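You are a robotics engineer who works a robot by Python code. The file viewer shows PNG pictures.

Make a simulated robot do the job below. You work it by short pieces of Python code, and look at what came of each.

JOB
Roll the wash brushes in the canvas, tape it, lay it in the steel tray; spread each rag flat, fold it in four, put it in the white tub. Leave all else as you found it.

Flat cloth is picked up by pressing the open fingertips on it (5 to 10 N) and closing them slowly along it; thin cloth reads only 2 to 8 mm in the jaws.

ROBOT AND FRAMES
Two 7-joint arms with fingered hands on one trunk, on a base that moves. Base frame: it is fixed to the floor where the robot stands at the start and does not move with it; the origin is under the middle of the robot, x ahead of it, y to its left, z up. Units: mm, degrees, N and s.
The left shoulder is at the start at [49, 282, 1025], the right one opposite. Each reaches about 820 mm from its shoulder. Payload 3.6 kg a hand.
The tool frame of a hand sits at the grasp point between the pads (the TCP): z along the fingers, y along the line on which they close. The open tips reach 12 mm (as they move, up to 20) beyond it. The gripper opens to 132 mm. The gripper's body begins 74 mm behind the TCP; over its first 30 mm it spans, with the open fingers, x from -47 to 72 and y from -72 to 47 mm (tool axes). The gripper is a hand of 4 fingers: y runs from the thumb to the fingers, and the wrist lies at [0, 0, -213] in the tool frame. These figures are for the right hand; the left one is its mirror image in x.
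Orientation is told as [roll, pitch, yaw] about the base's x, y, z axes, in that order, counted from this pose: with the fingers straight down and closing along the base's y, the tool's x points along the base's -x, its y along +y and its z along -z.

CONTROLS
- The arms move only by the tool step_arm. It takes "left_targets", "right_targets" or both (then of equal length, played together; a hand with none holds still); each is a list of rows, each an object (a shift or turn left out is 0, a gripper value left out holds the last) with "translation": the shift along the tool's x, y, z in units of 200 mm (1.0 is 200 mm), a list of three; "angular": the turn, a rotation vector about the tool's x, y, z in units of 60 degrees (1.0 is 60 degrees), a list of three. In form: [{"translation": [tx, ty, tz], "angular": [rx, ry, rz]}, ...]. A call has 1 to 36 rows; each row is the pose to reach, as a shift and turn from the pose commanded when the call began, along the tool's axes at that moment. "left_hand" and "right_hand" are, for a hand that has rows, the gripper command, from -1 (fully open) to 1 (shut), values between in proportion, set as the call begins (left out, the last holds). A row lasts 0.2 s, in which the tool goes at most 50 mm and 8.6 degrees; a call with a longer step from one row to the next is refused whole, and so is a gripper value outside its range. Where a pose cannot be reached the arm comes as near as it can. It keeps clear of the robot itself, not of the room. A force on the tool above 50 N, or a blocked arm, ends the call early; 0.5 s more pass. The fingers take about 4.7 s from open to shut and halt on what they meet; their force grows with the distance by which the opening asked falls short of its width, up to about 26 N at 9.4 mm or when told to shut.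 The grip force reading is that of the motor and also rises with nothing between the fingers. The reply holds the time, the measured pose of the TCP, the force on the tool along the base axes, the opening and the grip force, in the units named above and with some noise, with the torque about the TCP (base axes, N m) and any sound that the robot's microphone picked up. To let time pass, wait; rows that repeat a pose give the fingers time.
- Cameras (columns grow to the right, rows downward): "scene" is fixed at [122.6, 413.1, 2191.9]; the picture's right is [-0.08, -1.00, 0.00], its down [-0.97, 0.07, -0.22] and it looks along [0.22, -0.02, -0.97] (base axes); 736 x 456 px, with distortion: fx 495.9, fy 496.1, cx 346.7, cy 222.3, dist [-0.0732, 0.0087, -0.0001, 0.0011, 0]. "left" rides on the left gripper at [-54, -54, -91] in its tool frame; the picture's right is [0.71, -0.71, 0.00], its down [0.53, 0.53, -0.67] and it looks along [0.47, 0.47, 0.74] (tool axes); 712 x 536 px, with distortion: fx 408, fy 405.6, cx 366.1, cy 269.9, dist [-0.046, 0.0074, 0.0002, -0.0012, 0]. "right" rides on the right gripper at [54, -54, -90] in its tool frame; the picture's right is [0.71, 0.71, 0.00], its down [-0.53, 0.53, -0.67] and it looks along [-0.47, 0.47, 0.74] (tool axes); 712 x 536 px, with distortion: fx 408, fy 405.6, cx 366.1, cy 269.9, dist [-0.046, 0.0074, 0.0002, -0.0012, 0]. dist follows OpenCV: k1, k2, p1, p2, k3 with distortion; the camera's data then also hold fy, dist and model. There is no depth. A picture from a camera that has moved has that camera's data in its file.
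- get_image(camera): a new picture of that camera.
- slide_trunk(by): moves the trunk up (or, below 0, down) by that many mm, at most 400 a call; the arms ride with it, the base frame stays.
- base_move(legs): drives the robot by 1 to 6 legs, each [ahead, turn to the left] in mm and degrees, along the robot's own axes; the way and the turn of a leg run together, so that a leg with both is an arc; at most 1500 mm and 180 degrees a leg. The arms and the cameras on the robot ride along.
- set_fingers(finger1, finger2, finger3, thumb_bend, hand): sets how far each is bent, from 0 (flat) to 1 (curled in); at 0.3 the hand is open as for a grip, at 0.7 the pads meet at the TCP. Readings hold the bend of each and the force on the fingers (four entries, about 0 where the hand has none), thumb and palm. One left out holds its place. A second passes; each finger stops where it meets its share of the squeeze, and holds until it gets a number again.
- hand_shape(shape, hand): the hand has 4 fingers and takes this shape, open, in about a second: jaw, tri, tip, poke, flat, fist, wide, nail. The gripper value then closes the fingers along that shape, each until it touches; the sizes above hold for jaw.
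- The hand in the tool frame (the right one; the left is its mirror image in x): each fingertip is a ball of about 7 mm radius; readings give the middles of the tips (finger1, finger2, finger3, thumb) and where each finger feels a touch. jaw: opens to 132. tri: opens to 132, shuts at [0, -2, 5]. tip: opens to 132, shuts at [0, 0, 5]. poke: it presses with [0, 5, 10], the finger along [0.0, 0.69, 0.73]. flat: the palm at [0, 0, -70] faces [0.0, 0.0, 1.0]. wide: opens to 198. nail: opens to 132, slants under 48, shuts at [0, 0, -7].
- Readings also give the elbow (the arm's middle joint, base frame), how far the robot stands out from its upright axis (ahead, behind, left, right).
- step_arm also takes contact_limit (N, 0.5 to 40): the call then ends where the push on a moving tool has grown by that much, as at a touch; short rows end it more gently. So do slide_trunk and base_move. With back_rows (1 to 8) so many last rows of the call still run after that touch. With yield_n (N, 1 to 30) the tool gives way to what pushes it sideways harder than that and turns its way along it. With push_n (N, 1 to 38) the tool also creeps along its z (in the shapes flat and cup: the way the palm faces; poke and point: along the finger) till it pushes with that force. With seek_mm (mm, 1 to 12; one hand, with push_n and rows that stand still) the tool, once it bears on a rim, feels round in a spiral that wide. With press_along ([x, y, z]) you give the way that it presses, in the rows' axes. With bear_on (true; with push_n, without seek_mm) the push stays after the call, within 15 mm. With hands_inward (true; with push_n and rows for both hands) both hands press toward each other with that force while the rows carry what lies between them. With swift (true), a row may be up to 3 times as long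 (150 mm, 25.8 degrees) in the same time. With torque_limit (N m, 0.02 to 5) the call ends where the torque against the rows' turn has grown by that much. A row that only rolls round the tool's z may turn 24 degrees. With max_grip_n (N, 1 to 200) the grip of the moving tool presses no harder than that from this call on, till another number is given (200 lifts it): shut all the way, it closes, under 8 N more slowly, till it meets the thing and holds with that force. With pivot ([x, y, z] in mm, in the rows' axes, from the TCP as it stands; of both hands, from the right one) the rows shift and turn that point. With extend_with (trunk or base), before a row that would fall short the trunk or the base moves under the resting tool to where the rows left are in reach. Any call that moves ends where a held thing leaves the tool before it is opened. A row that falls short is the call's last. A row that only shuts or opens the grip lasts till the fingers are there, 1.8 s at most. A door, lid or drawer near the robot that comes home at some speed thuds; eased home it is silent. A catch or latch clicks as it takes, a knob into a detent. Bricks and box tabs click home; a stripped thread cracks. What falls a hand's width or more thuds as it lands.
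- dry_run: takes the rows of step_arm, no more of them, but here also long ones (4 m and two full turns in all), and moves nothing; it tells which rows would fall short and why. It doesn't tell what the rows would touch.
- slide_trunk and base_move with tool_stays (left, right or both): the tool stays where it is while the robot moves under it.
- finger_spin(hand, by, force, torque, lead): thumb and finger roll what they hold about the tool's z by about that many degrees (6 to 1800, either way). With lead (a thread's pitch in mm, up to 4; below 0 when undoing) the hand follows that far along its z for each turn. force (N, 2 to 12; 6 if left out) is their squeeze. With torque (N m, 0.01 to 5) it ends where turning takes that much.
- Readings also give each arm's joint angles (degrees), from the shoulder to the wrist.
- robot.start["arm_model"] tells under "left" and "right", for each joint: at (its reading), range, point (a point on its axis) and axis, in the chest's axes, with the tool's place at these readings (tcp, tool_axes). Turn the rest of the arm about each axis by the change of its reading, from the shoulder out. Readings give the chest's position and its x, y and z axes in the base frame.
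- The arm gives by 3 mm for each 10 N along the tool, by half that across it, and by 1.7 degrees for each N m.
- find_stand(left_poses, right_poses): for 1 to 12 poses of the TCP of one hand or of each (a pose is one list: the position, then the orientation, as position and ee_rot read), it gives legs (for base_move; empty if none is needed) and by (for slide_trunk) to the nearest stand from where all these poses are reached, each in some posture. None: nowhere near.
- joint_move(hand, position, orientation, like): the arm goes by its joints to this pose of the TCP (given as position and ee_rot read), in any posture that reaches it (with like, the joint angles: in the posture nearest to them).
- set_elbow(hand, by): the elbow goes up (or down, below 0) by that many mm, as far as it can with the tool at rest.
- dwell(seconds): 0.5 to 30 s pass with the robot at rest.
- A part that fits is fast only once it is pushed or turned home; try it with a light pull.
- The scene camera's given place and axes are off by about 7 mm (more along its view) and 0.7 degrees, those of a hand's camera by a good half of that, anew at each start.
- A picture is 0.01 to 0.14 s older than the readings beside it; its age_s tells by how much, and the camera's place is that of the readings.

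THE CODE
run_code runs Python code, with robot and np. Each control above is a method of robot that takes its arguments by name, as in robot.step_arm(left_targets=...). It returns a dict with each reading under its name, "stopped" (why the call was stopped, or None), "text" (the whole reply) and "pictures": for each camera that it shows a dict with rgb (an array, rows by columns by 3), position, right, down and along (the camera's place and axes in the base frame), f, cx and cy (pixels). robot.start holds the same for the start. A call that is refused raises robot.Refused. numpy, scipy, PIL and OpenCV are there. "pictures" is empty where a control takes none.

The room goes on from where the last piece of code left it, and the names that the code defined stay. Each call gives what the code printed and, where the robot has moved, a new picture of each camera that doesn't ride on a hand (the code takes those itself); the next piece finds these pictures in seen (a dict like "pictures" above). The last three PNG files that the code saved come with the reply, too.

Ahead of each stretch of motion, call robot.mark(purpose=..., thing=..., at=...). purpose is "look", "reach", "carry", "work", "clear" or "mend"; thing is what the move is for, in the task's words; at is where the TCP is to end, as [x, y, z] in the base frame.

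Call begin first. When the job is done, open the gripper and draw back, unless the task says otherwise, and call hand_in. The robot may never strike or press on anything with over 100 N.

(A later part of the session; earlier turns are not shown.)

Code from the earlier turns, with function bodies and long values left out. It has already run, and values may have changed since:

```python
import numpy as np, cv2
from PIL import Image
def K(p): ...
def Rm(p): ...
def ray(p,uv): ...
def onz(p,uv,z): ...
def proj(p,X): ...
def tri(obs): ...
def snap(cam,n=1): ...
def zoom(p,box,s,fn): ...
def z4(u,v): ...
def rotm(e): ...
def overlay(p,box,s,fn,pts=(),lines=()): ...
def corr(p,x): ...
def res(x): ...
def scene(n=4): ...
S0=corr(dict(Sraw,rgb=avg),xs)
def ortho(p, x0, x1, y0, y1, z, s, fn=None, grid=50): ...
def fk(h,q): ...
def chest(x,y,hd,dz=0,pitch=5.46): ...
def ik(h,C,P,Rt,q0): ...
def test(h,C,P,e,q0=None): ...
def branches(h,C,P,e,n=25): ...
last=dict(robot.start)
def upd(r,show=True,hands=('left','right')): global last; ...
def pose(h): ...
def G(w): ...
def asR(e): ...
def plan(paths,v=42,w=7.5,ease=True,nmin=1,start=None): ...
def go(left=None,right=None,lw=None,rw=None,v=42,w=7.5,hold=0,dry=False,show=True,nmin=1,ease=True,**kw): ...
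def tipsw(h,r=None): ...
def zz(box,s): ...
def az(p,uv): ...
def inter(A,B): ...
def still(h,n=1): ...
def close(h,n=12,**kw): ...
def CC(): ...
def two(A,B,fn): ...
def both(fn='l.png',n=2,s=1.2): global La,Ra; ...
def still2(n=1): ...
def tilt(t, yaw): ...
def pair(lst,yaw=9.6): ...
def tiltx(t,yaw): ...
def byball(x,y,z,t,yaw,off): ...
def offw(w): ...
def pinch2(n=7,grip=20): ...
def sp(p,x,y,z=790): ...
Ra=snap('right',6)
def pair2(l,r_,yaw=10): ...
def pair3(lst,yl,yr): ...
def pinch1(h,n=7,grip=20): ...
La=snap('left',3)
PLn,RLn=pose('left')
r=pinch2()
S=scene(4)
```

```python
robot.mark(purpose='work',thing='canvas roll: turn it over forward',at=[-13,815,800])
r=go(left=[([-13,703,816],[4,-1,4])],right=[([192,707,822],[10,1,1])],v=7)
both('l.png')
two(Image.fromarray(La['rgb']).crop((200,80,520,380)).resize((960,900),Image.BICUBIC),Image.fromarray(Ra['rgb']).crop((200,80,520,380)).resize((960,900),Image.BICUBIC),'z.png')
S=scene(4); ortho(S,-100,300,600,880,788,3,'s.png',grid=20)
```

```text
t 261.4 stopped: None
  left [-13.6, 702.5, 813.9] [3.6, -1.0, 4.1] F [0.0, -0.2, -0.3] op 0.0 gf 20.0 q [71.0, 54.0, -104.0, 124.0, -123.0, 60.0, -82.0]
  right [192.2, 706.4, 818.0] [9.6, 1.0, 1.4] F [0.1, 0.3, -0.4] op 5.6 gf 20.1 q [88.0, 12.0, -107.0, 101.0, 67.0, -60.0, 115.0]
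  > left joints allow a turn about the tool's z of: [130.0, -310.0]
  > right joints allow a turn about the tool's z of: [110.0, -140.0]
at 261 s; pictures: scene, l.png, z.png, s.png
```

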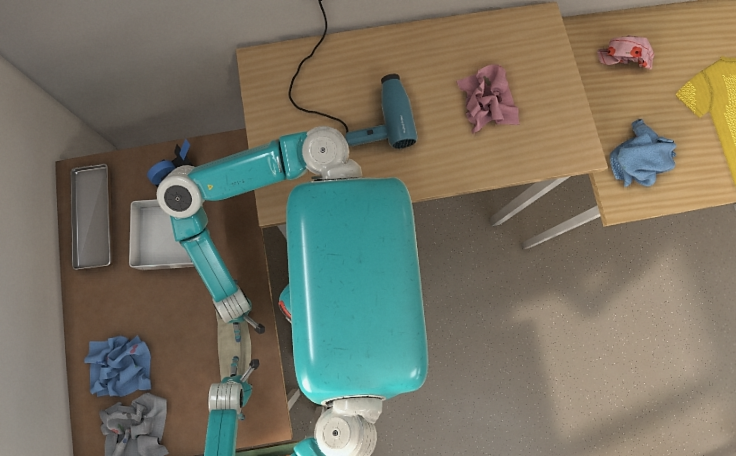

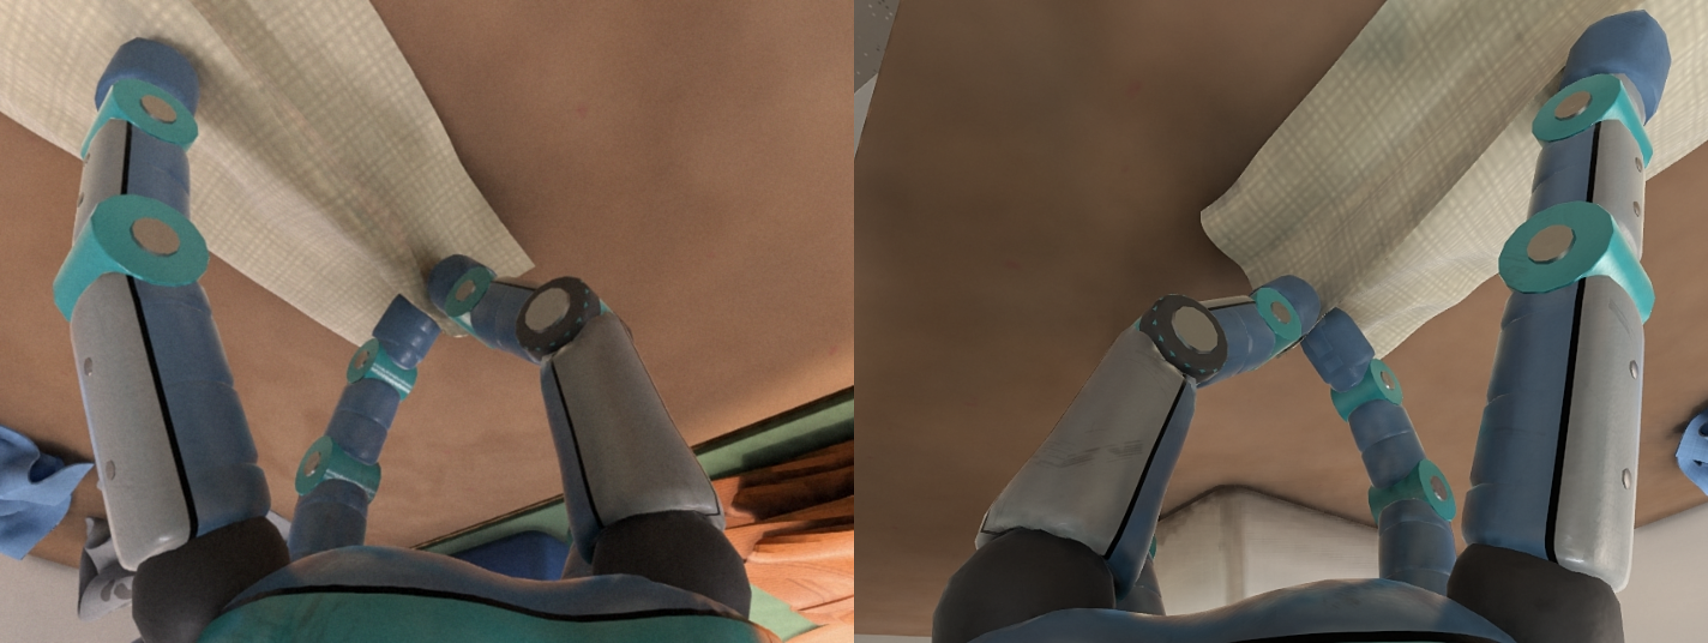

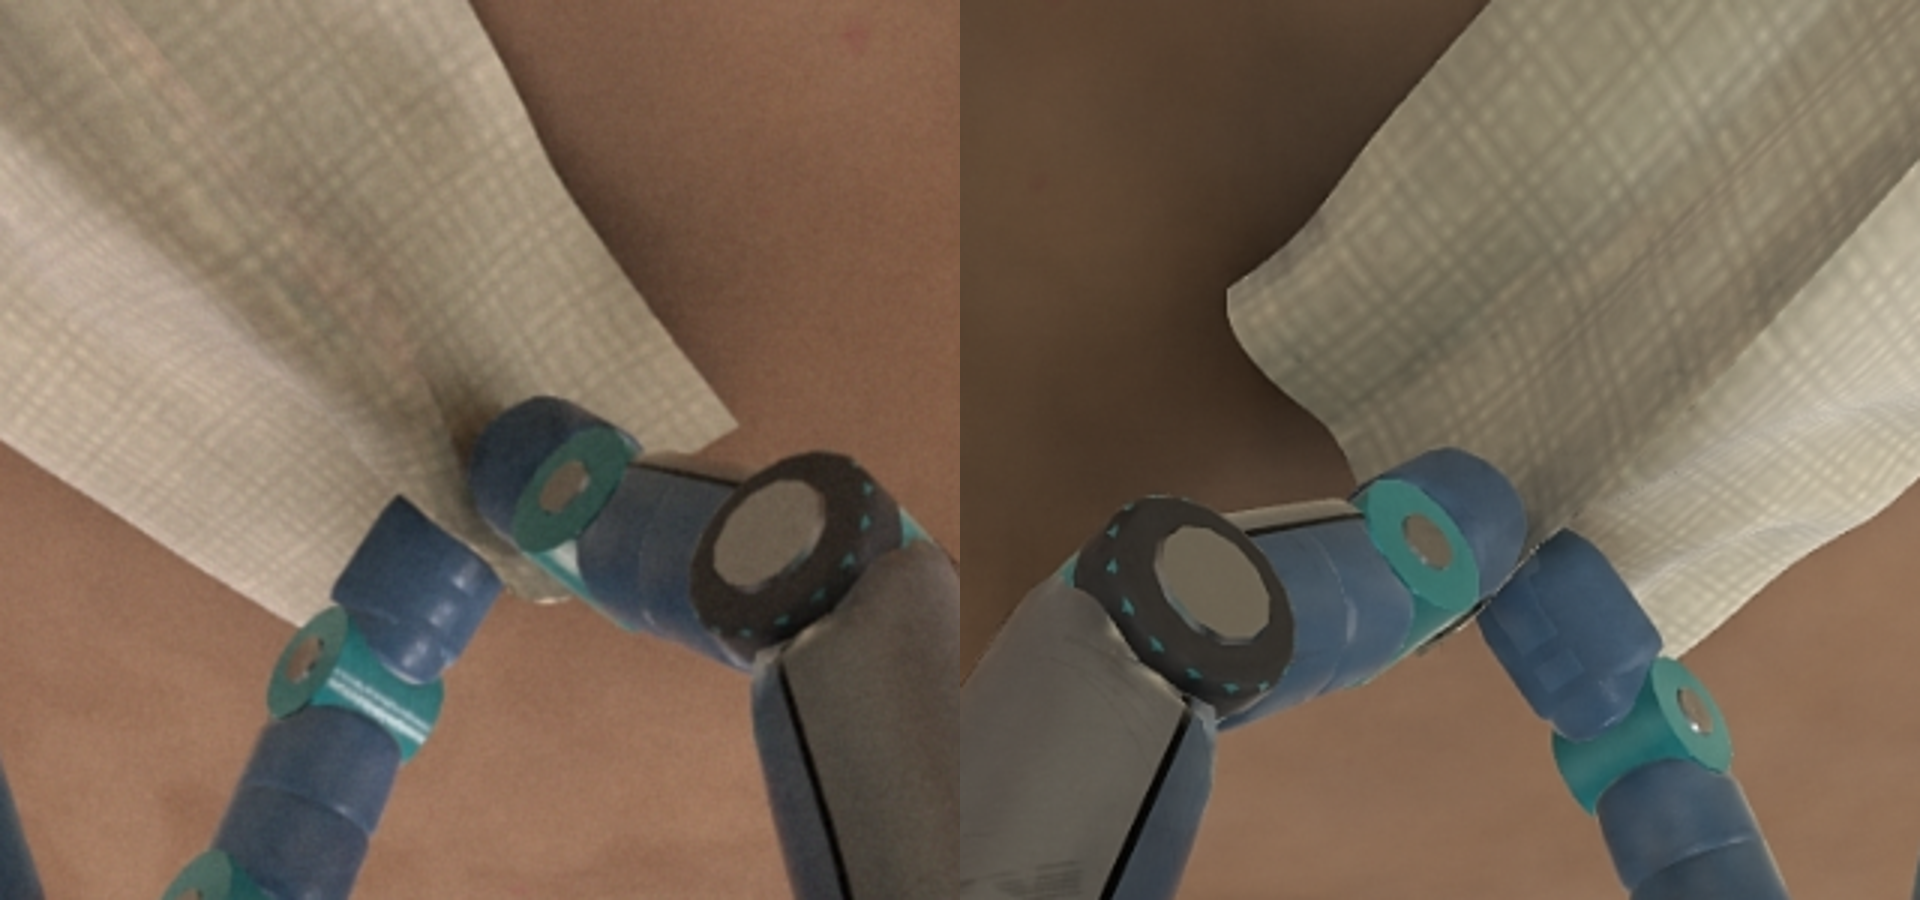

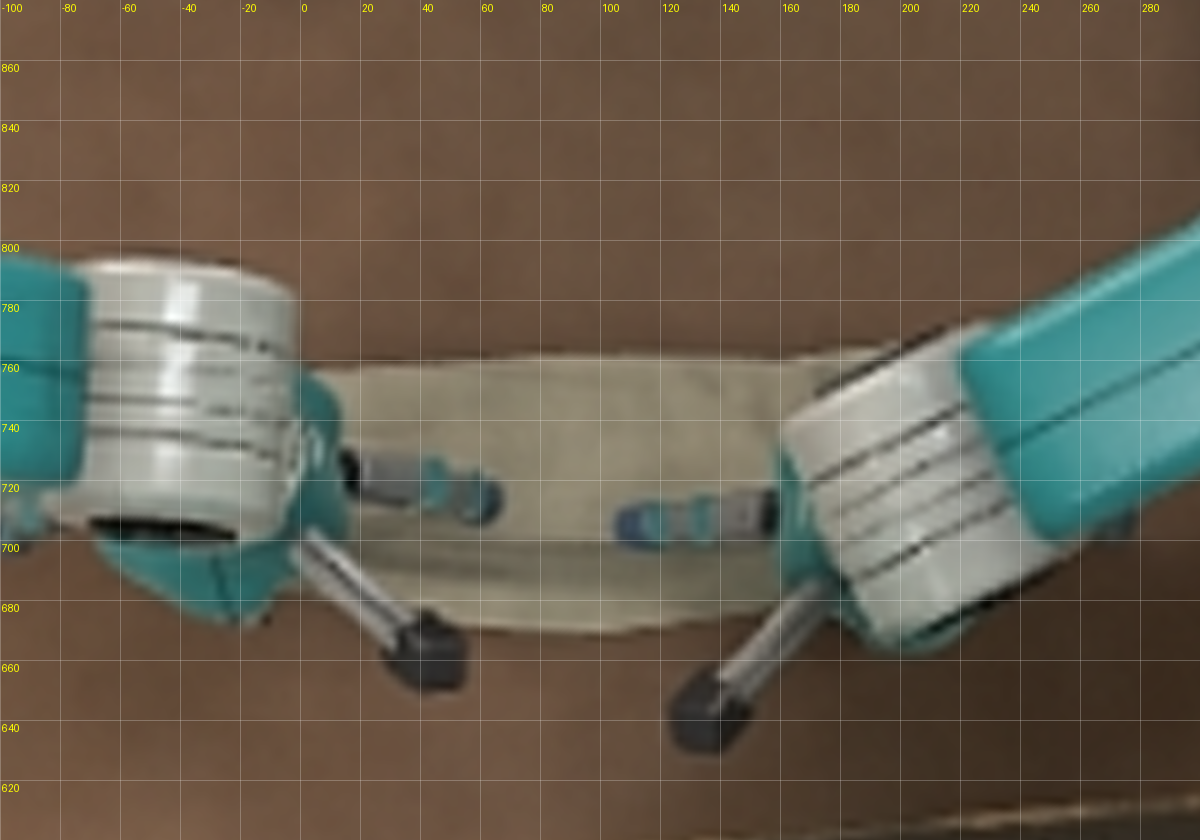

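```python
r=go(left=[([-14,718,830],[2,0,4]),([-14,745,836],[0,0,4])],right=[([193,724,836],[7,0,3]),([193,751,843],[4,0,4])],v=9)
both('l.png')
S=scene(4); ortho(S,-100,300,600,880,788,3,'s.png',grid=20)
```

```text
t 263.2 stopped: None
  left [-13.6, 745.8, 835.8] [0.2, 0.3, 4.0] F [0.0, -0.1, -0.5] op 0.0 gf 19.8 q [76.0, 53.0, -102.0, 115.0, -108.0, 60.0, -94.0]
  right [193.6, 751.4, 843.4] [4.0, -0.2, 3.8] F [-0.2, 0.1, -0.4] op 5.6 gf 20.0 q [90.0, 15.0, -104.0, 92.0, 82.0, -60.0, 94.0]
  > left joints allow a turn about the tool's z of: [80.0, -300.0]
  > right joints allow a turn about the tool's z of: [80.0, -260.0]
at 263 s; pictures: scene, l.png, s.png
```

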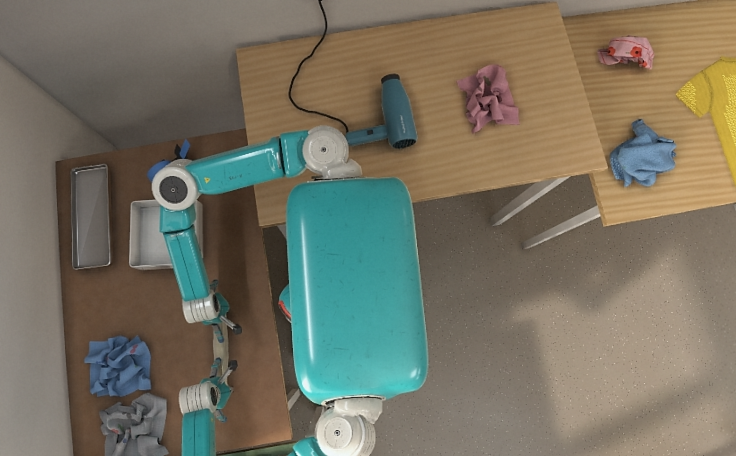

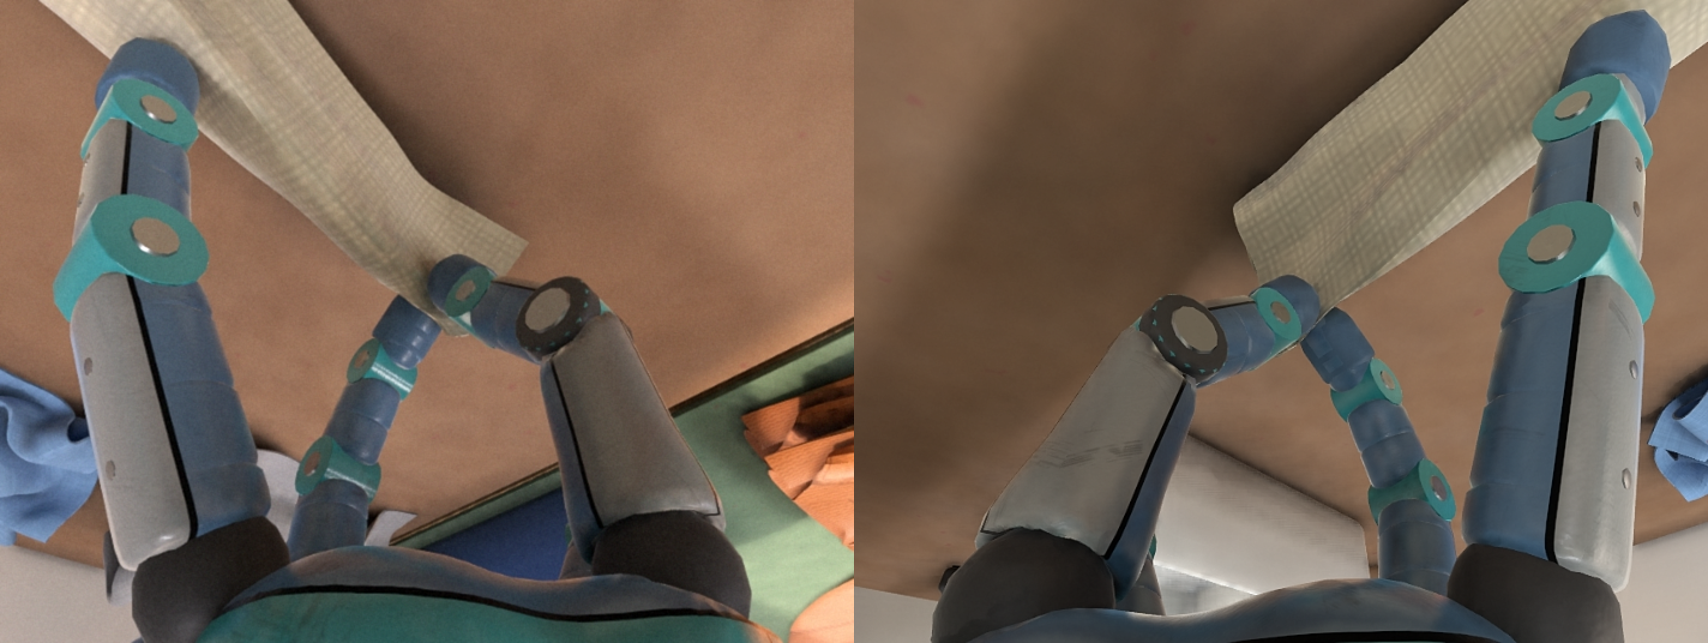

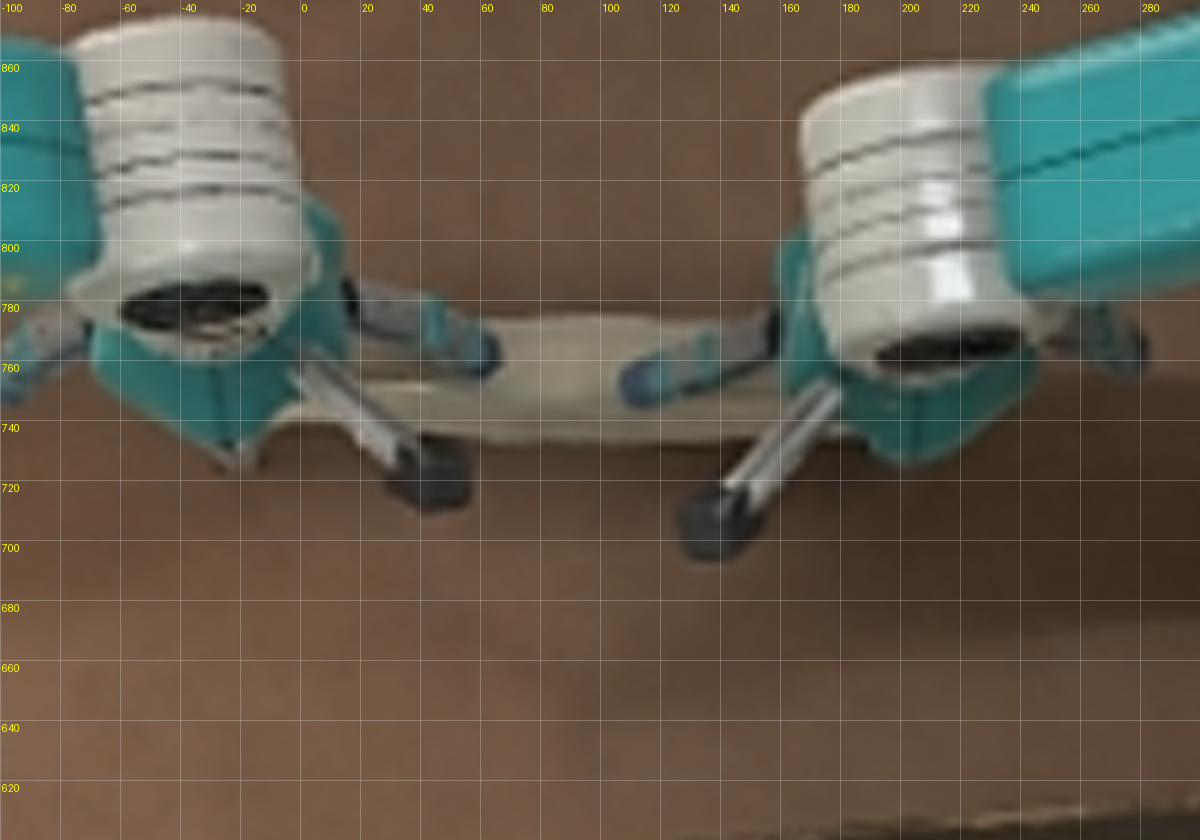

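```python
r=go(left=[([-14,775,833],[-2,0,4]),([-14,798,819],[-4,0,4]),([-14,808,800],[-4,0,4])],right=[([194,783,840],[0,0,4]),([194,807,825],[-3,0,4]),([194,817,805],[-4,0,4])],v=11)
both('l.png')
S=scene(4); ortho(S,-100,300,640,920,788,3,'s.png',grid=20)
```

```text
t 265.6 stopped: None
  left [-14.1, 807.0, 799.8] [-3.8, -0.2, 4.1] F [0.7, -0.1, 0.6] op 0.0 gf 20.2 q [73.0, 46.0, -100.0, 93.0, -96.0, 58.0, -113.0]
  right [193.2, 817.3, 805.7] [-3.8, 0.4, 3.7] F [-0.6, 0.8, 2.1] op 5.6 gf 20.3 q [81.0, 9.0, -99.0, 63.0, 94.0, -64.0, 65.0]
  > left joints allow a turn about the tool's z of: [60.0, -290.0]
  > right joints allow a turn about the tool's z of: [110.0, -230.0]
at 266 s; pictures: scene, l.png, s.png
```

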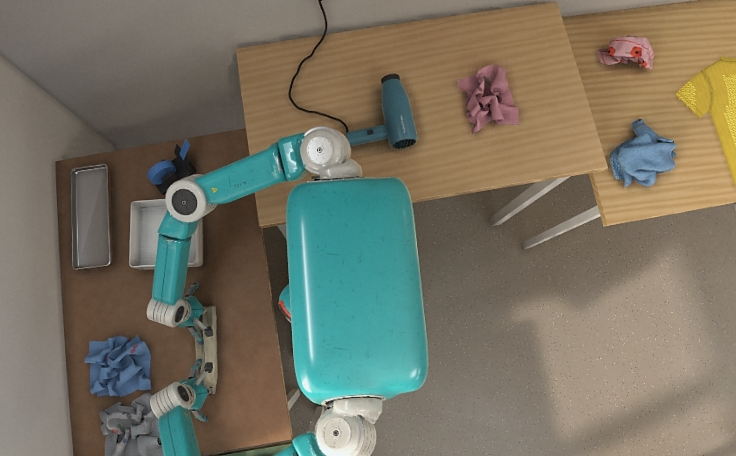

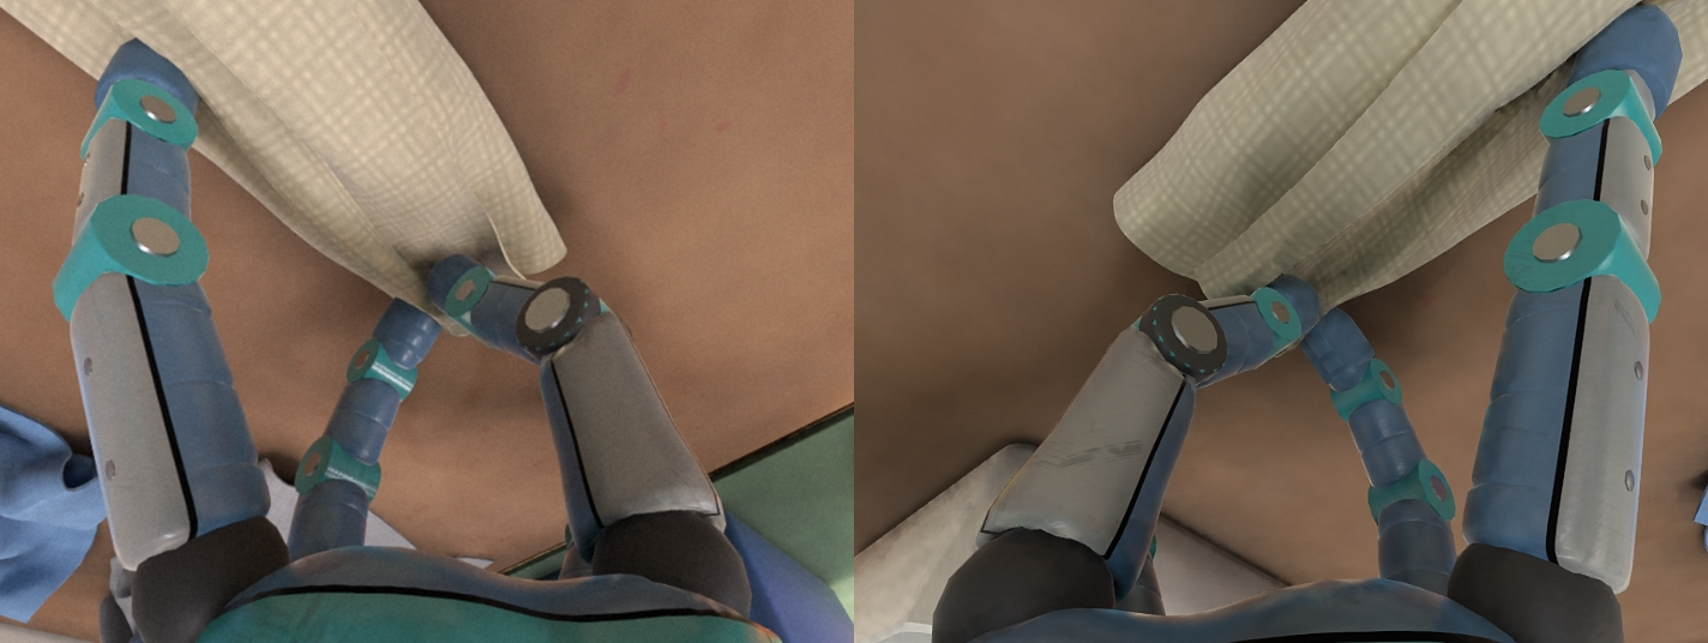

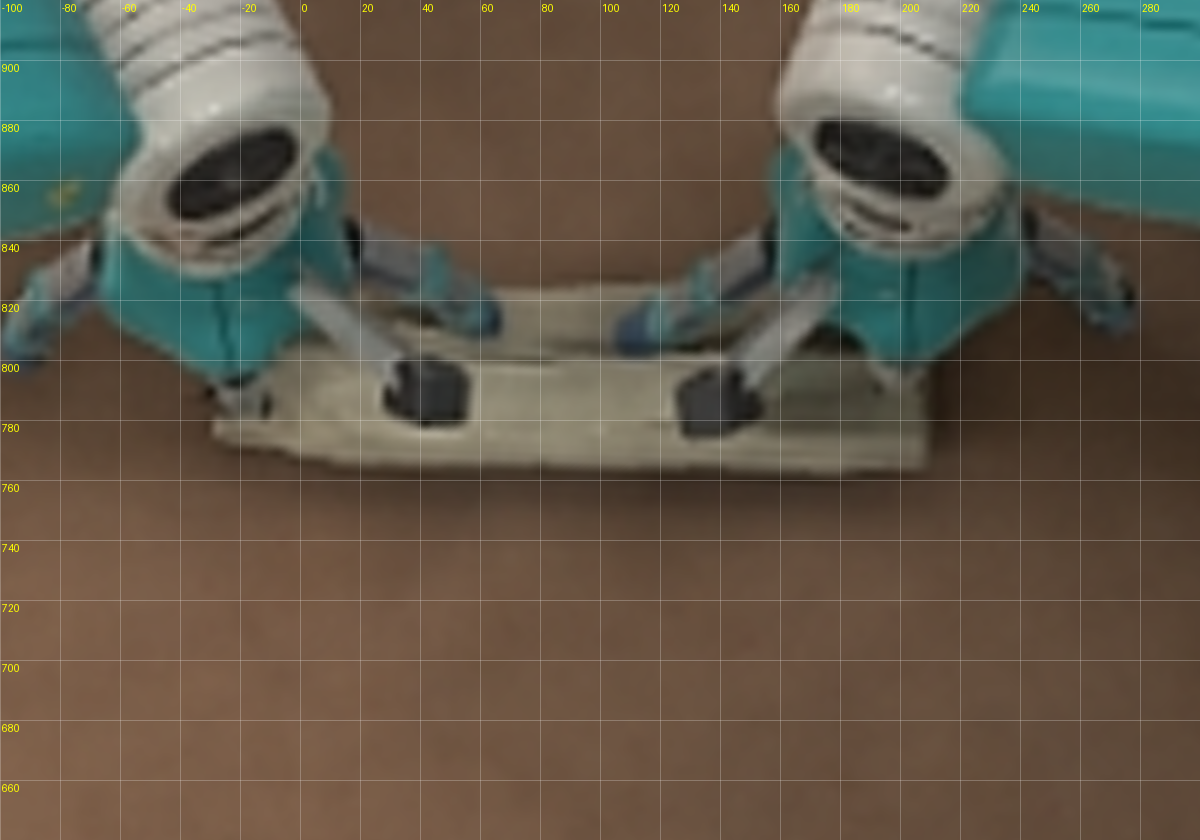

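```python
robot.mark(purpose='clear',thing='canvas roll: right hand lets go',at=[215,815,880])
r=upd(robot.step_arm(**still('right',1),right_hand=G(22)),hands=('right',))
PRn,RRn=pose('right')
r=go(right=[(PRn+[1,0,22],None),([235,800,900],[0,0,4])],v=25)
both('l.png')
S=scene(4); ortho(S,-100,300,640,920,792,3,'s.png',grid=20)
```

```text
t 266.9 stopped: None
  right [193.6, 816.9, 804.7] [-3.8, 0.1, 3.9] F [-0.3, 0.0, 0.1] op 21.7 gf 0.1 q [81.0, 9.0, -99.0, 63.0, 94.0, -64.0, 65.0]
  > right joints allow a turn about the tool's z of: [110.0, -230.0]
t 268.5 stopped: None
  right [235.0, 800.0, 900.2] [-0.2, -0.3, 4.0] F [-0.1, 0.0, 0.0] op 22.0 gf 0.0 q [92.0, 24.0, -98.0, 90.0, 93.0, -65.0, 78.0]
  > right joints allow a turn about the tool's z of: [90.0, -250.0]
at 268 s; pictures: scene, l.png, s.png
```

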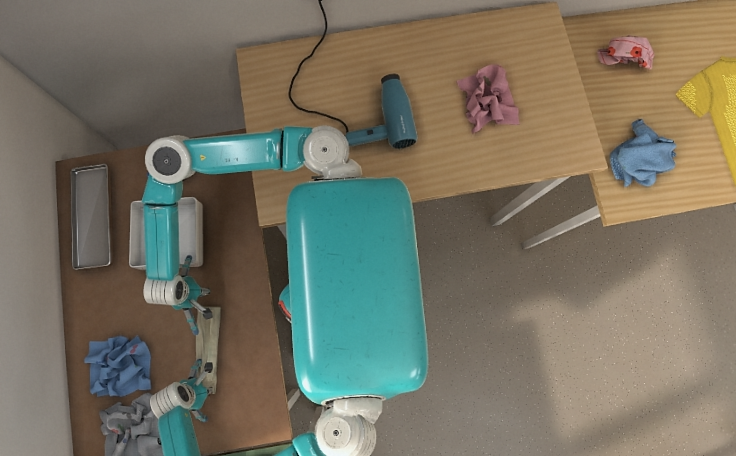

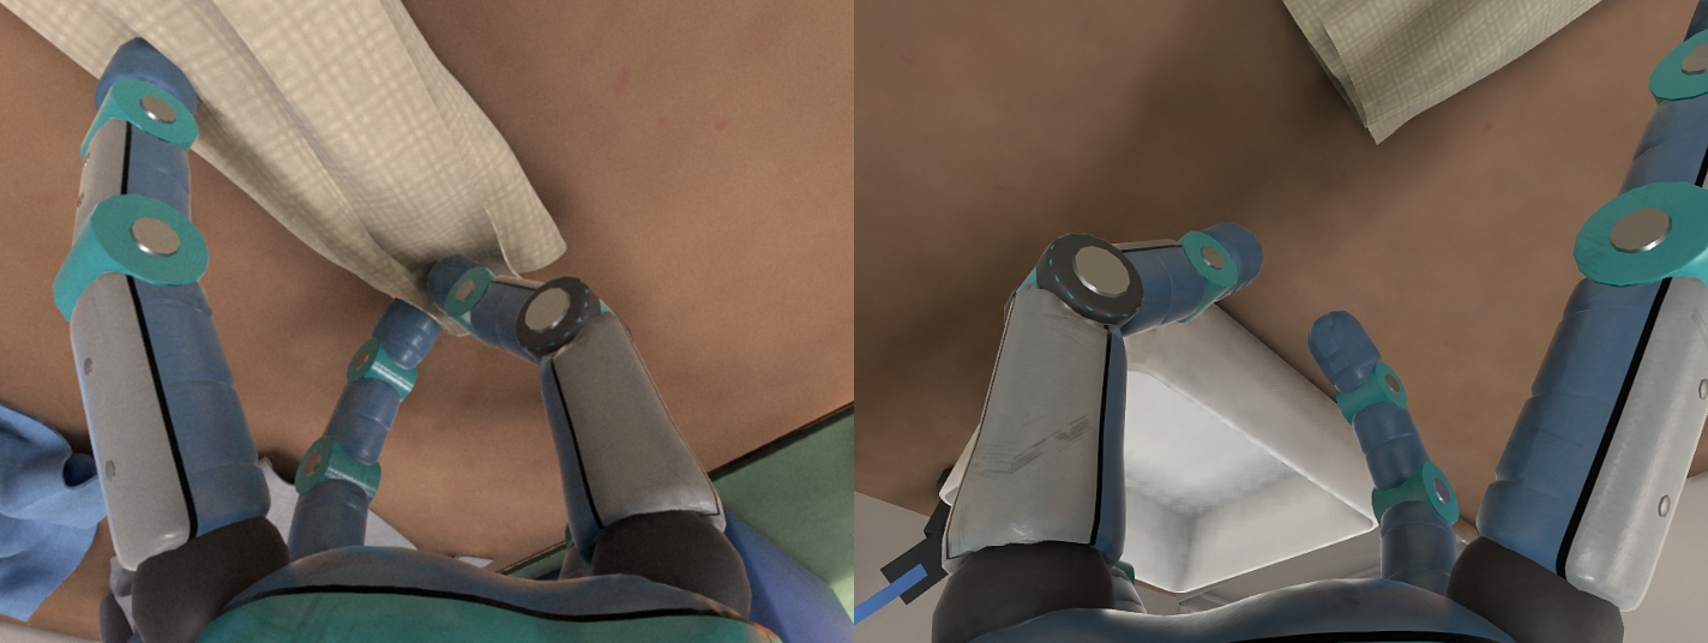

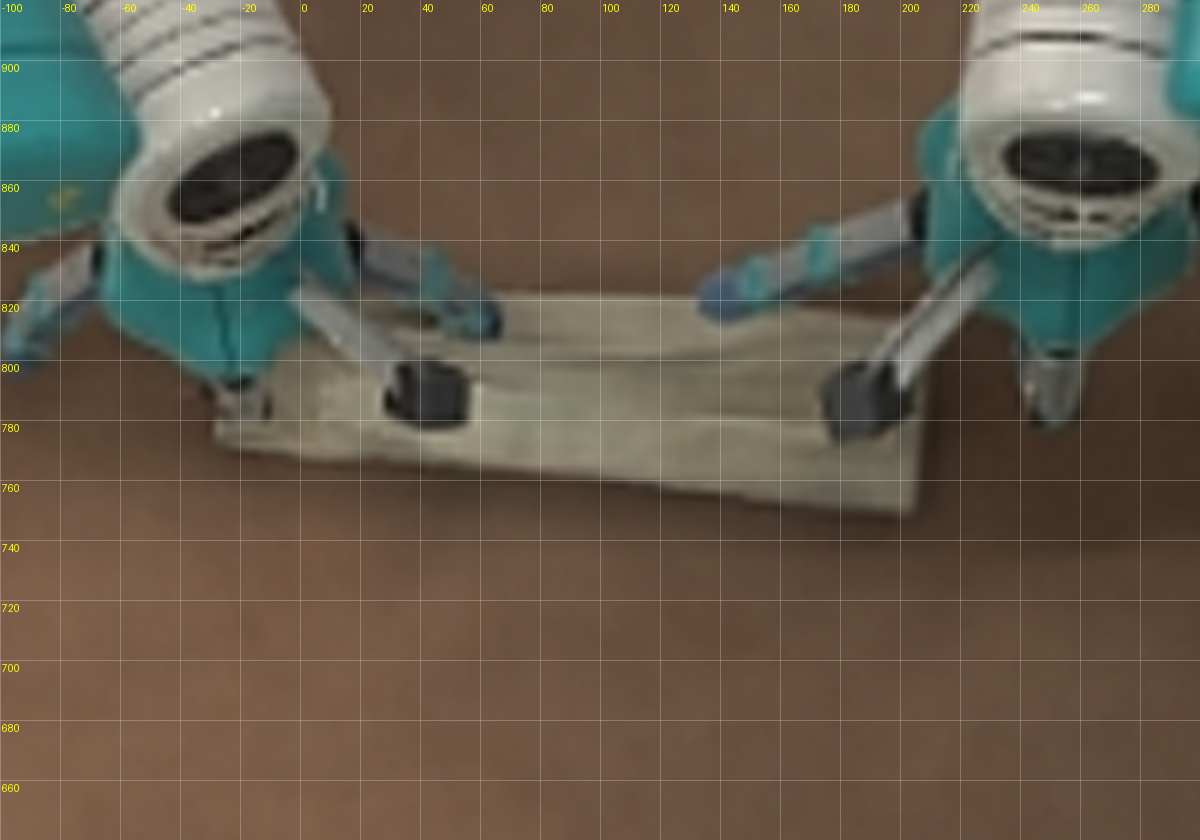

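```python
d=np.array([0.55,-0.835,0]); Rg=tiltx(-38,33.5); print(Rg.round(2))
top=np.array([645.5,791,931.])
pre=top-Rg[:,2]*55
print(pre)
r=go(right=[([330,780,960],tiltx(-8,10)),([560,750,1000],tiltx(-28,26)),(pre,Rg)],dry=True)
overlay(S0,(120,110,240,230),8,'s.png',pts=[[654,797,931],[637,785,931],[614,819,878]])
Image.fromarray(Ra['rgb']).crop((0,380,200,536)).resize((1000,780),Image.BICUBIC).save('z.png')
```

```text
[[-0.8 -0.4 -0.3]
 [-0.6  0.7  0.5]
 [-0.   0.6 -0.8]]
[664.2 762.8 974.3]
rows 12 every row is in reach
right fingertips at the last pose, as now bent (base frame): [[588.0, 706.0, 980.0], [655.0, 778.0, 980.0], [748.0, 811.0, 981.0], [671.0, 754.0, 958.0]]
at 268 s; pictures: scene, s.png, z.png
```

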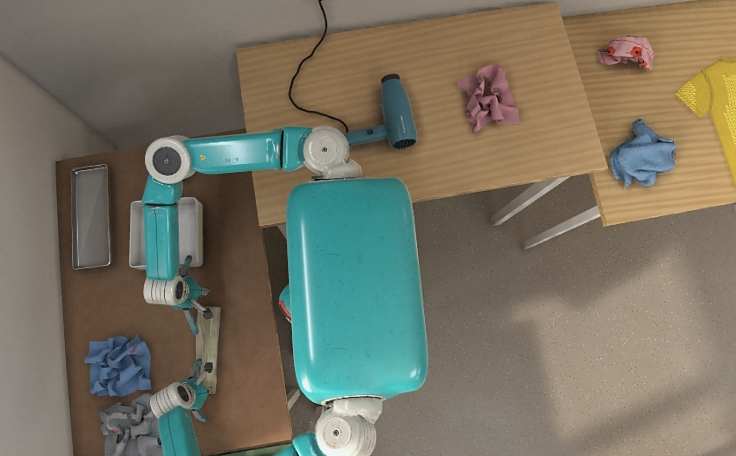

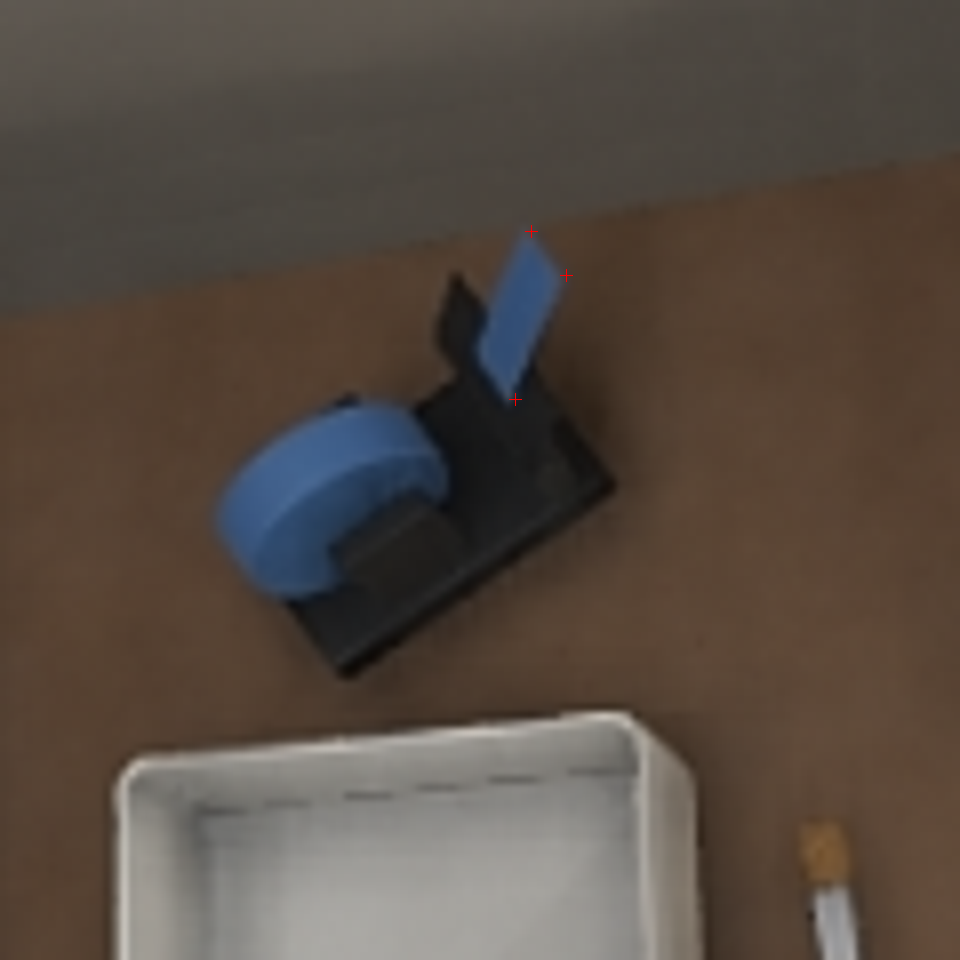

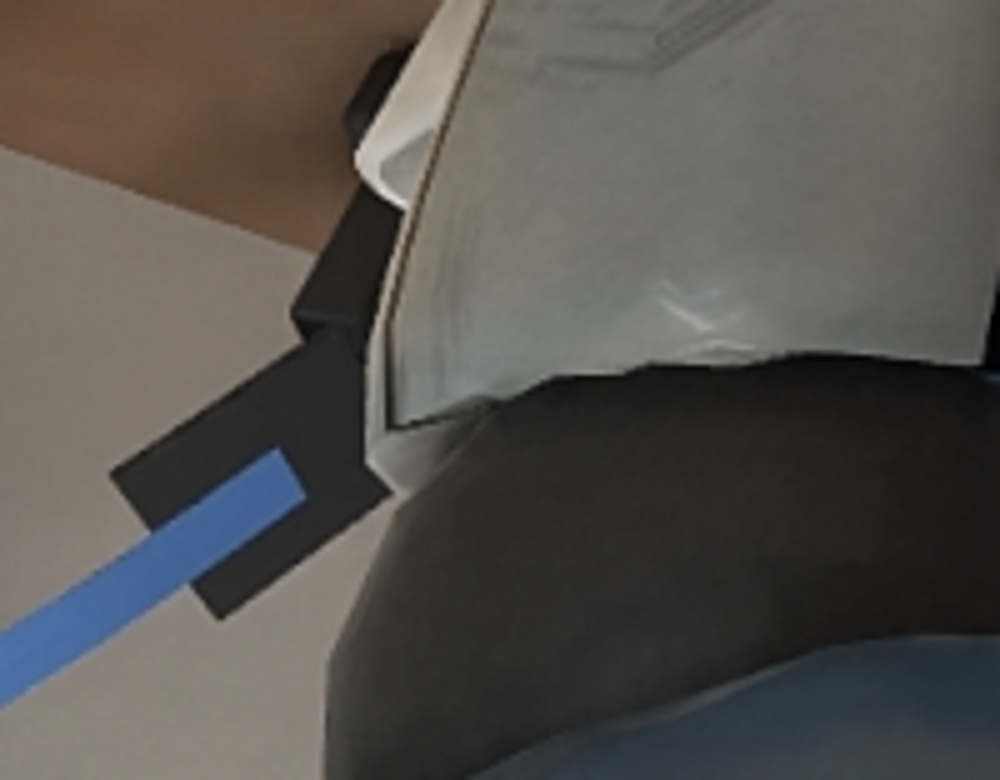

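```python
robot.mark(purpose='reach',thing='tape strip on the dispenser',at=[641,797,921])
r=go(right=[([330,780,960],tiltx(-8,10)),([560,750,1000],tiltx(-28,26)),(pre,Rg)],rw=26)
T1=snap('right',3)
overlay(T1,(0,0,712,536),1.8,'z.png',pts=[[654,797,931],[637,785,931],[614,819,878]])
```

```text
t 271.3 stopped: None
  right [665.6, 764.0, 972.5] [38.1, 0.4, 33.4] F [0.7, 0.6, -0.9] op 25.5 gf 0.1 q [84.0, 112.0, -116.0, 118.0, 123.0, -20.0, -41.0]
  > right joints allow a turn about the tool's z of: [210.0, -130.0]
at 271 s; pictures: scene, z.png
```

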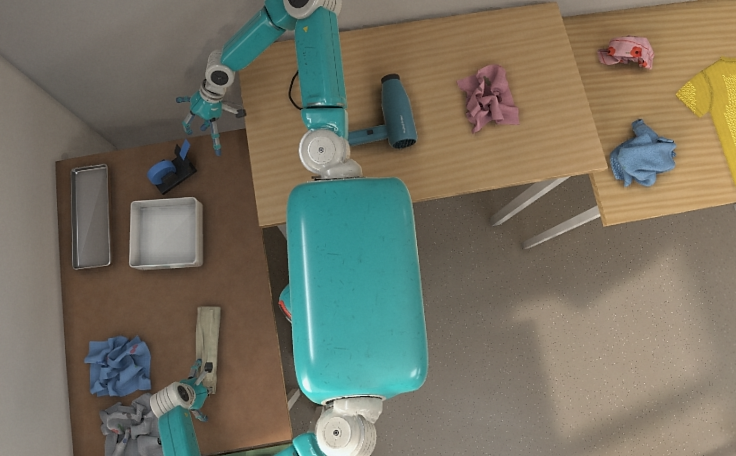

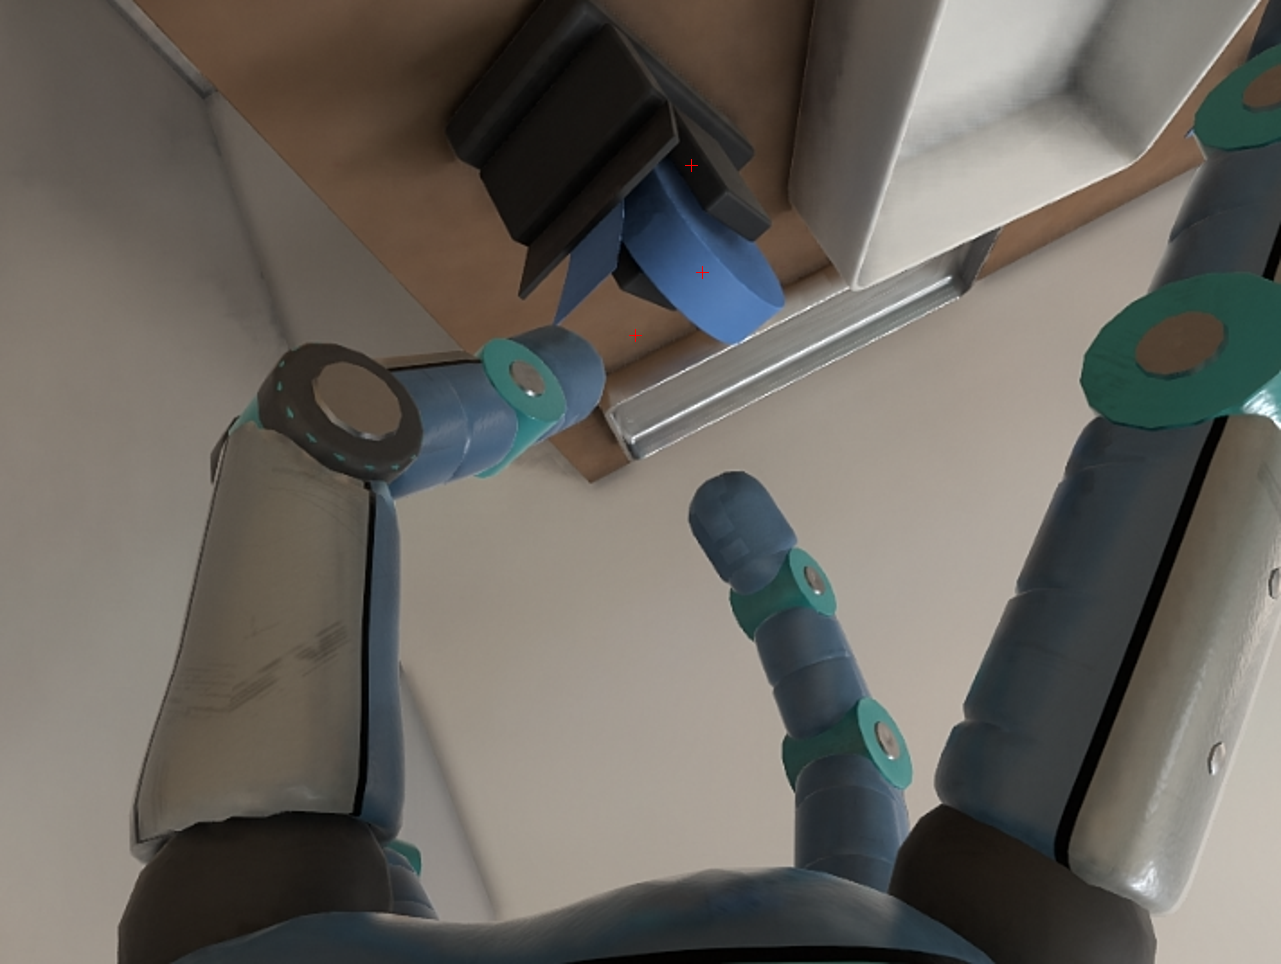

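```python
print(last['right_elbow'])
S=scene(6)
two(Image.fromarray(T1['rgb']).crop((270,40,400,200)).resize((780,960),Image.BICUBIC),Image.fromarray(S['rgb']).crop((165,125,205,175)).resize((768,960),Image.BICUBIC),'z.png')
for a,b in (((557/1.8-.5,322/1.8-.5),(120+527/8-.5,110+230/8-.5)),((615/1.8-.5,268/1.8-.5),(120+563/8-.5,110+277/8-.5))):
    print(tri([(T1,a),(S0,b)]))
```

```text
[781.8, 421.1, 1307.9]
(array([665.5, 805.4, 912.1]), [2.8, 2.8])
(array([647.9, 793.9, 912.1]), [3.8, 3.8])
at 271 s; pictures: z.png
```

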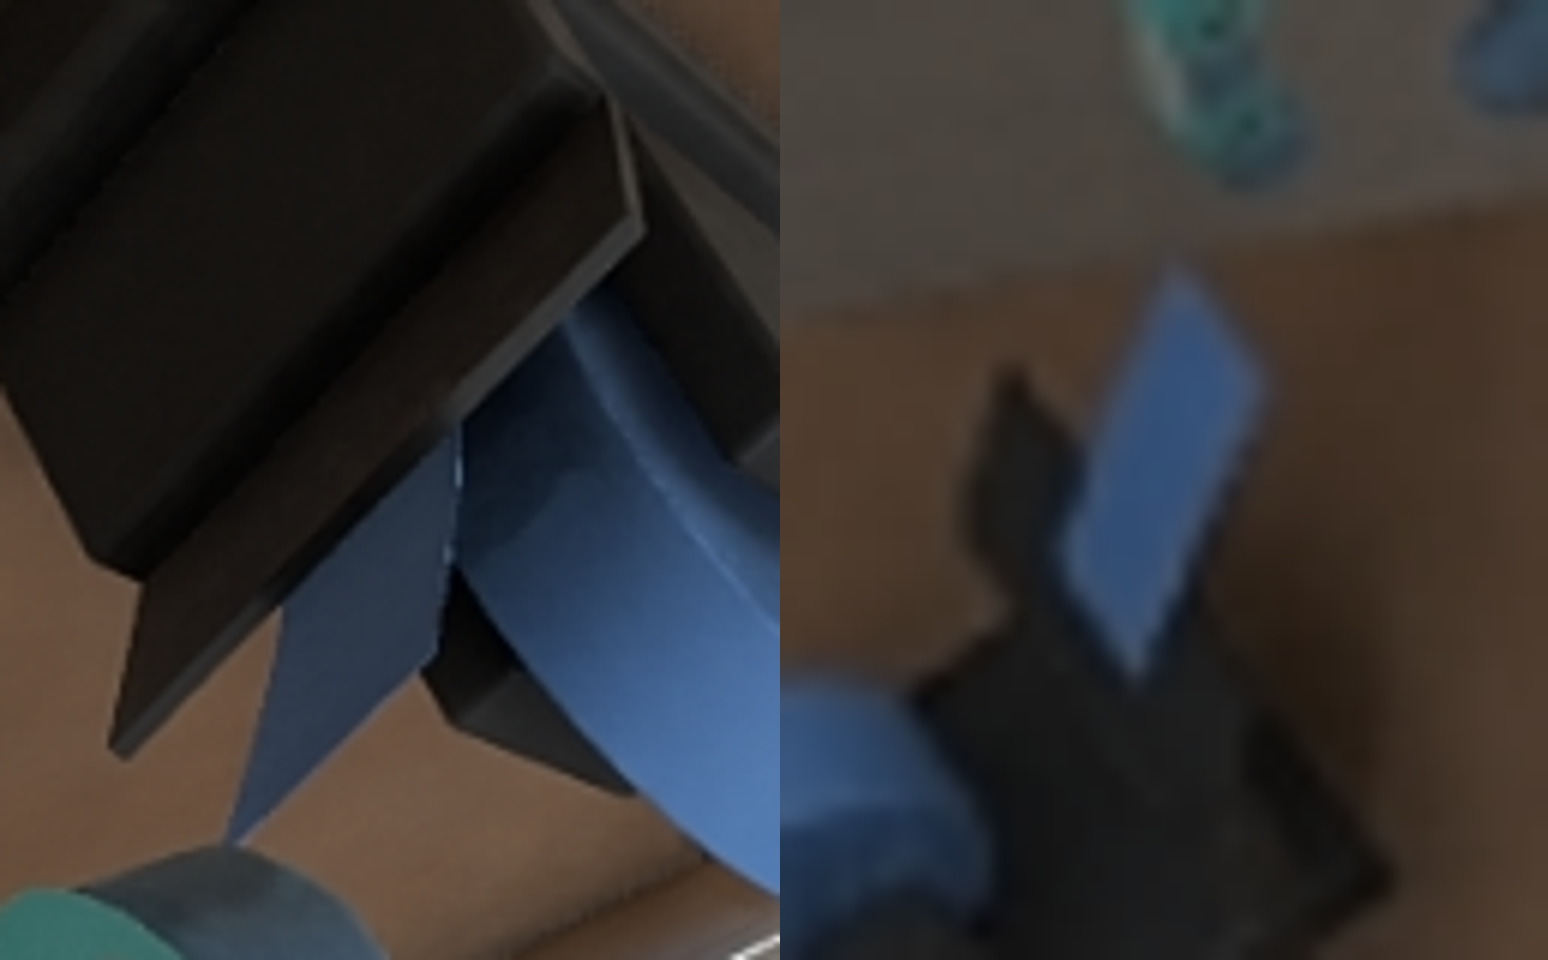

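```python
top=np.array([656.7,799.6,912.])
r=go(right=[(top-Rg[:,2]*32,Rg)],v=20)
T2=snap('right',3)
overlay(T2,(200,20,500,320),3.2,'z.png',pts=[[665.5,805.4,912.1],[647.9,793.9,912.1]])
```

```text
t 272.6 stopped: None
  right [666.7, 783.1, 937.5] [38.2, -0.3, 33.5] F [0.8, 0.5, -1.0] op 25.5 gf 0.1 q [79.0, 104.0, -116.0, 113.0, 130.0, -14.0, -49.0]
  > right joints allow a turn about the tool's z of: [240.0, -130.0]
at 273 s; pictures: scene, z.png
```

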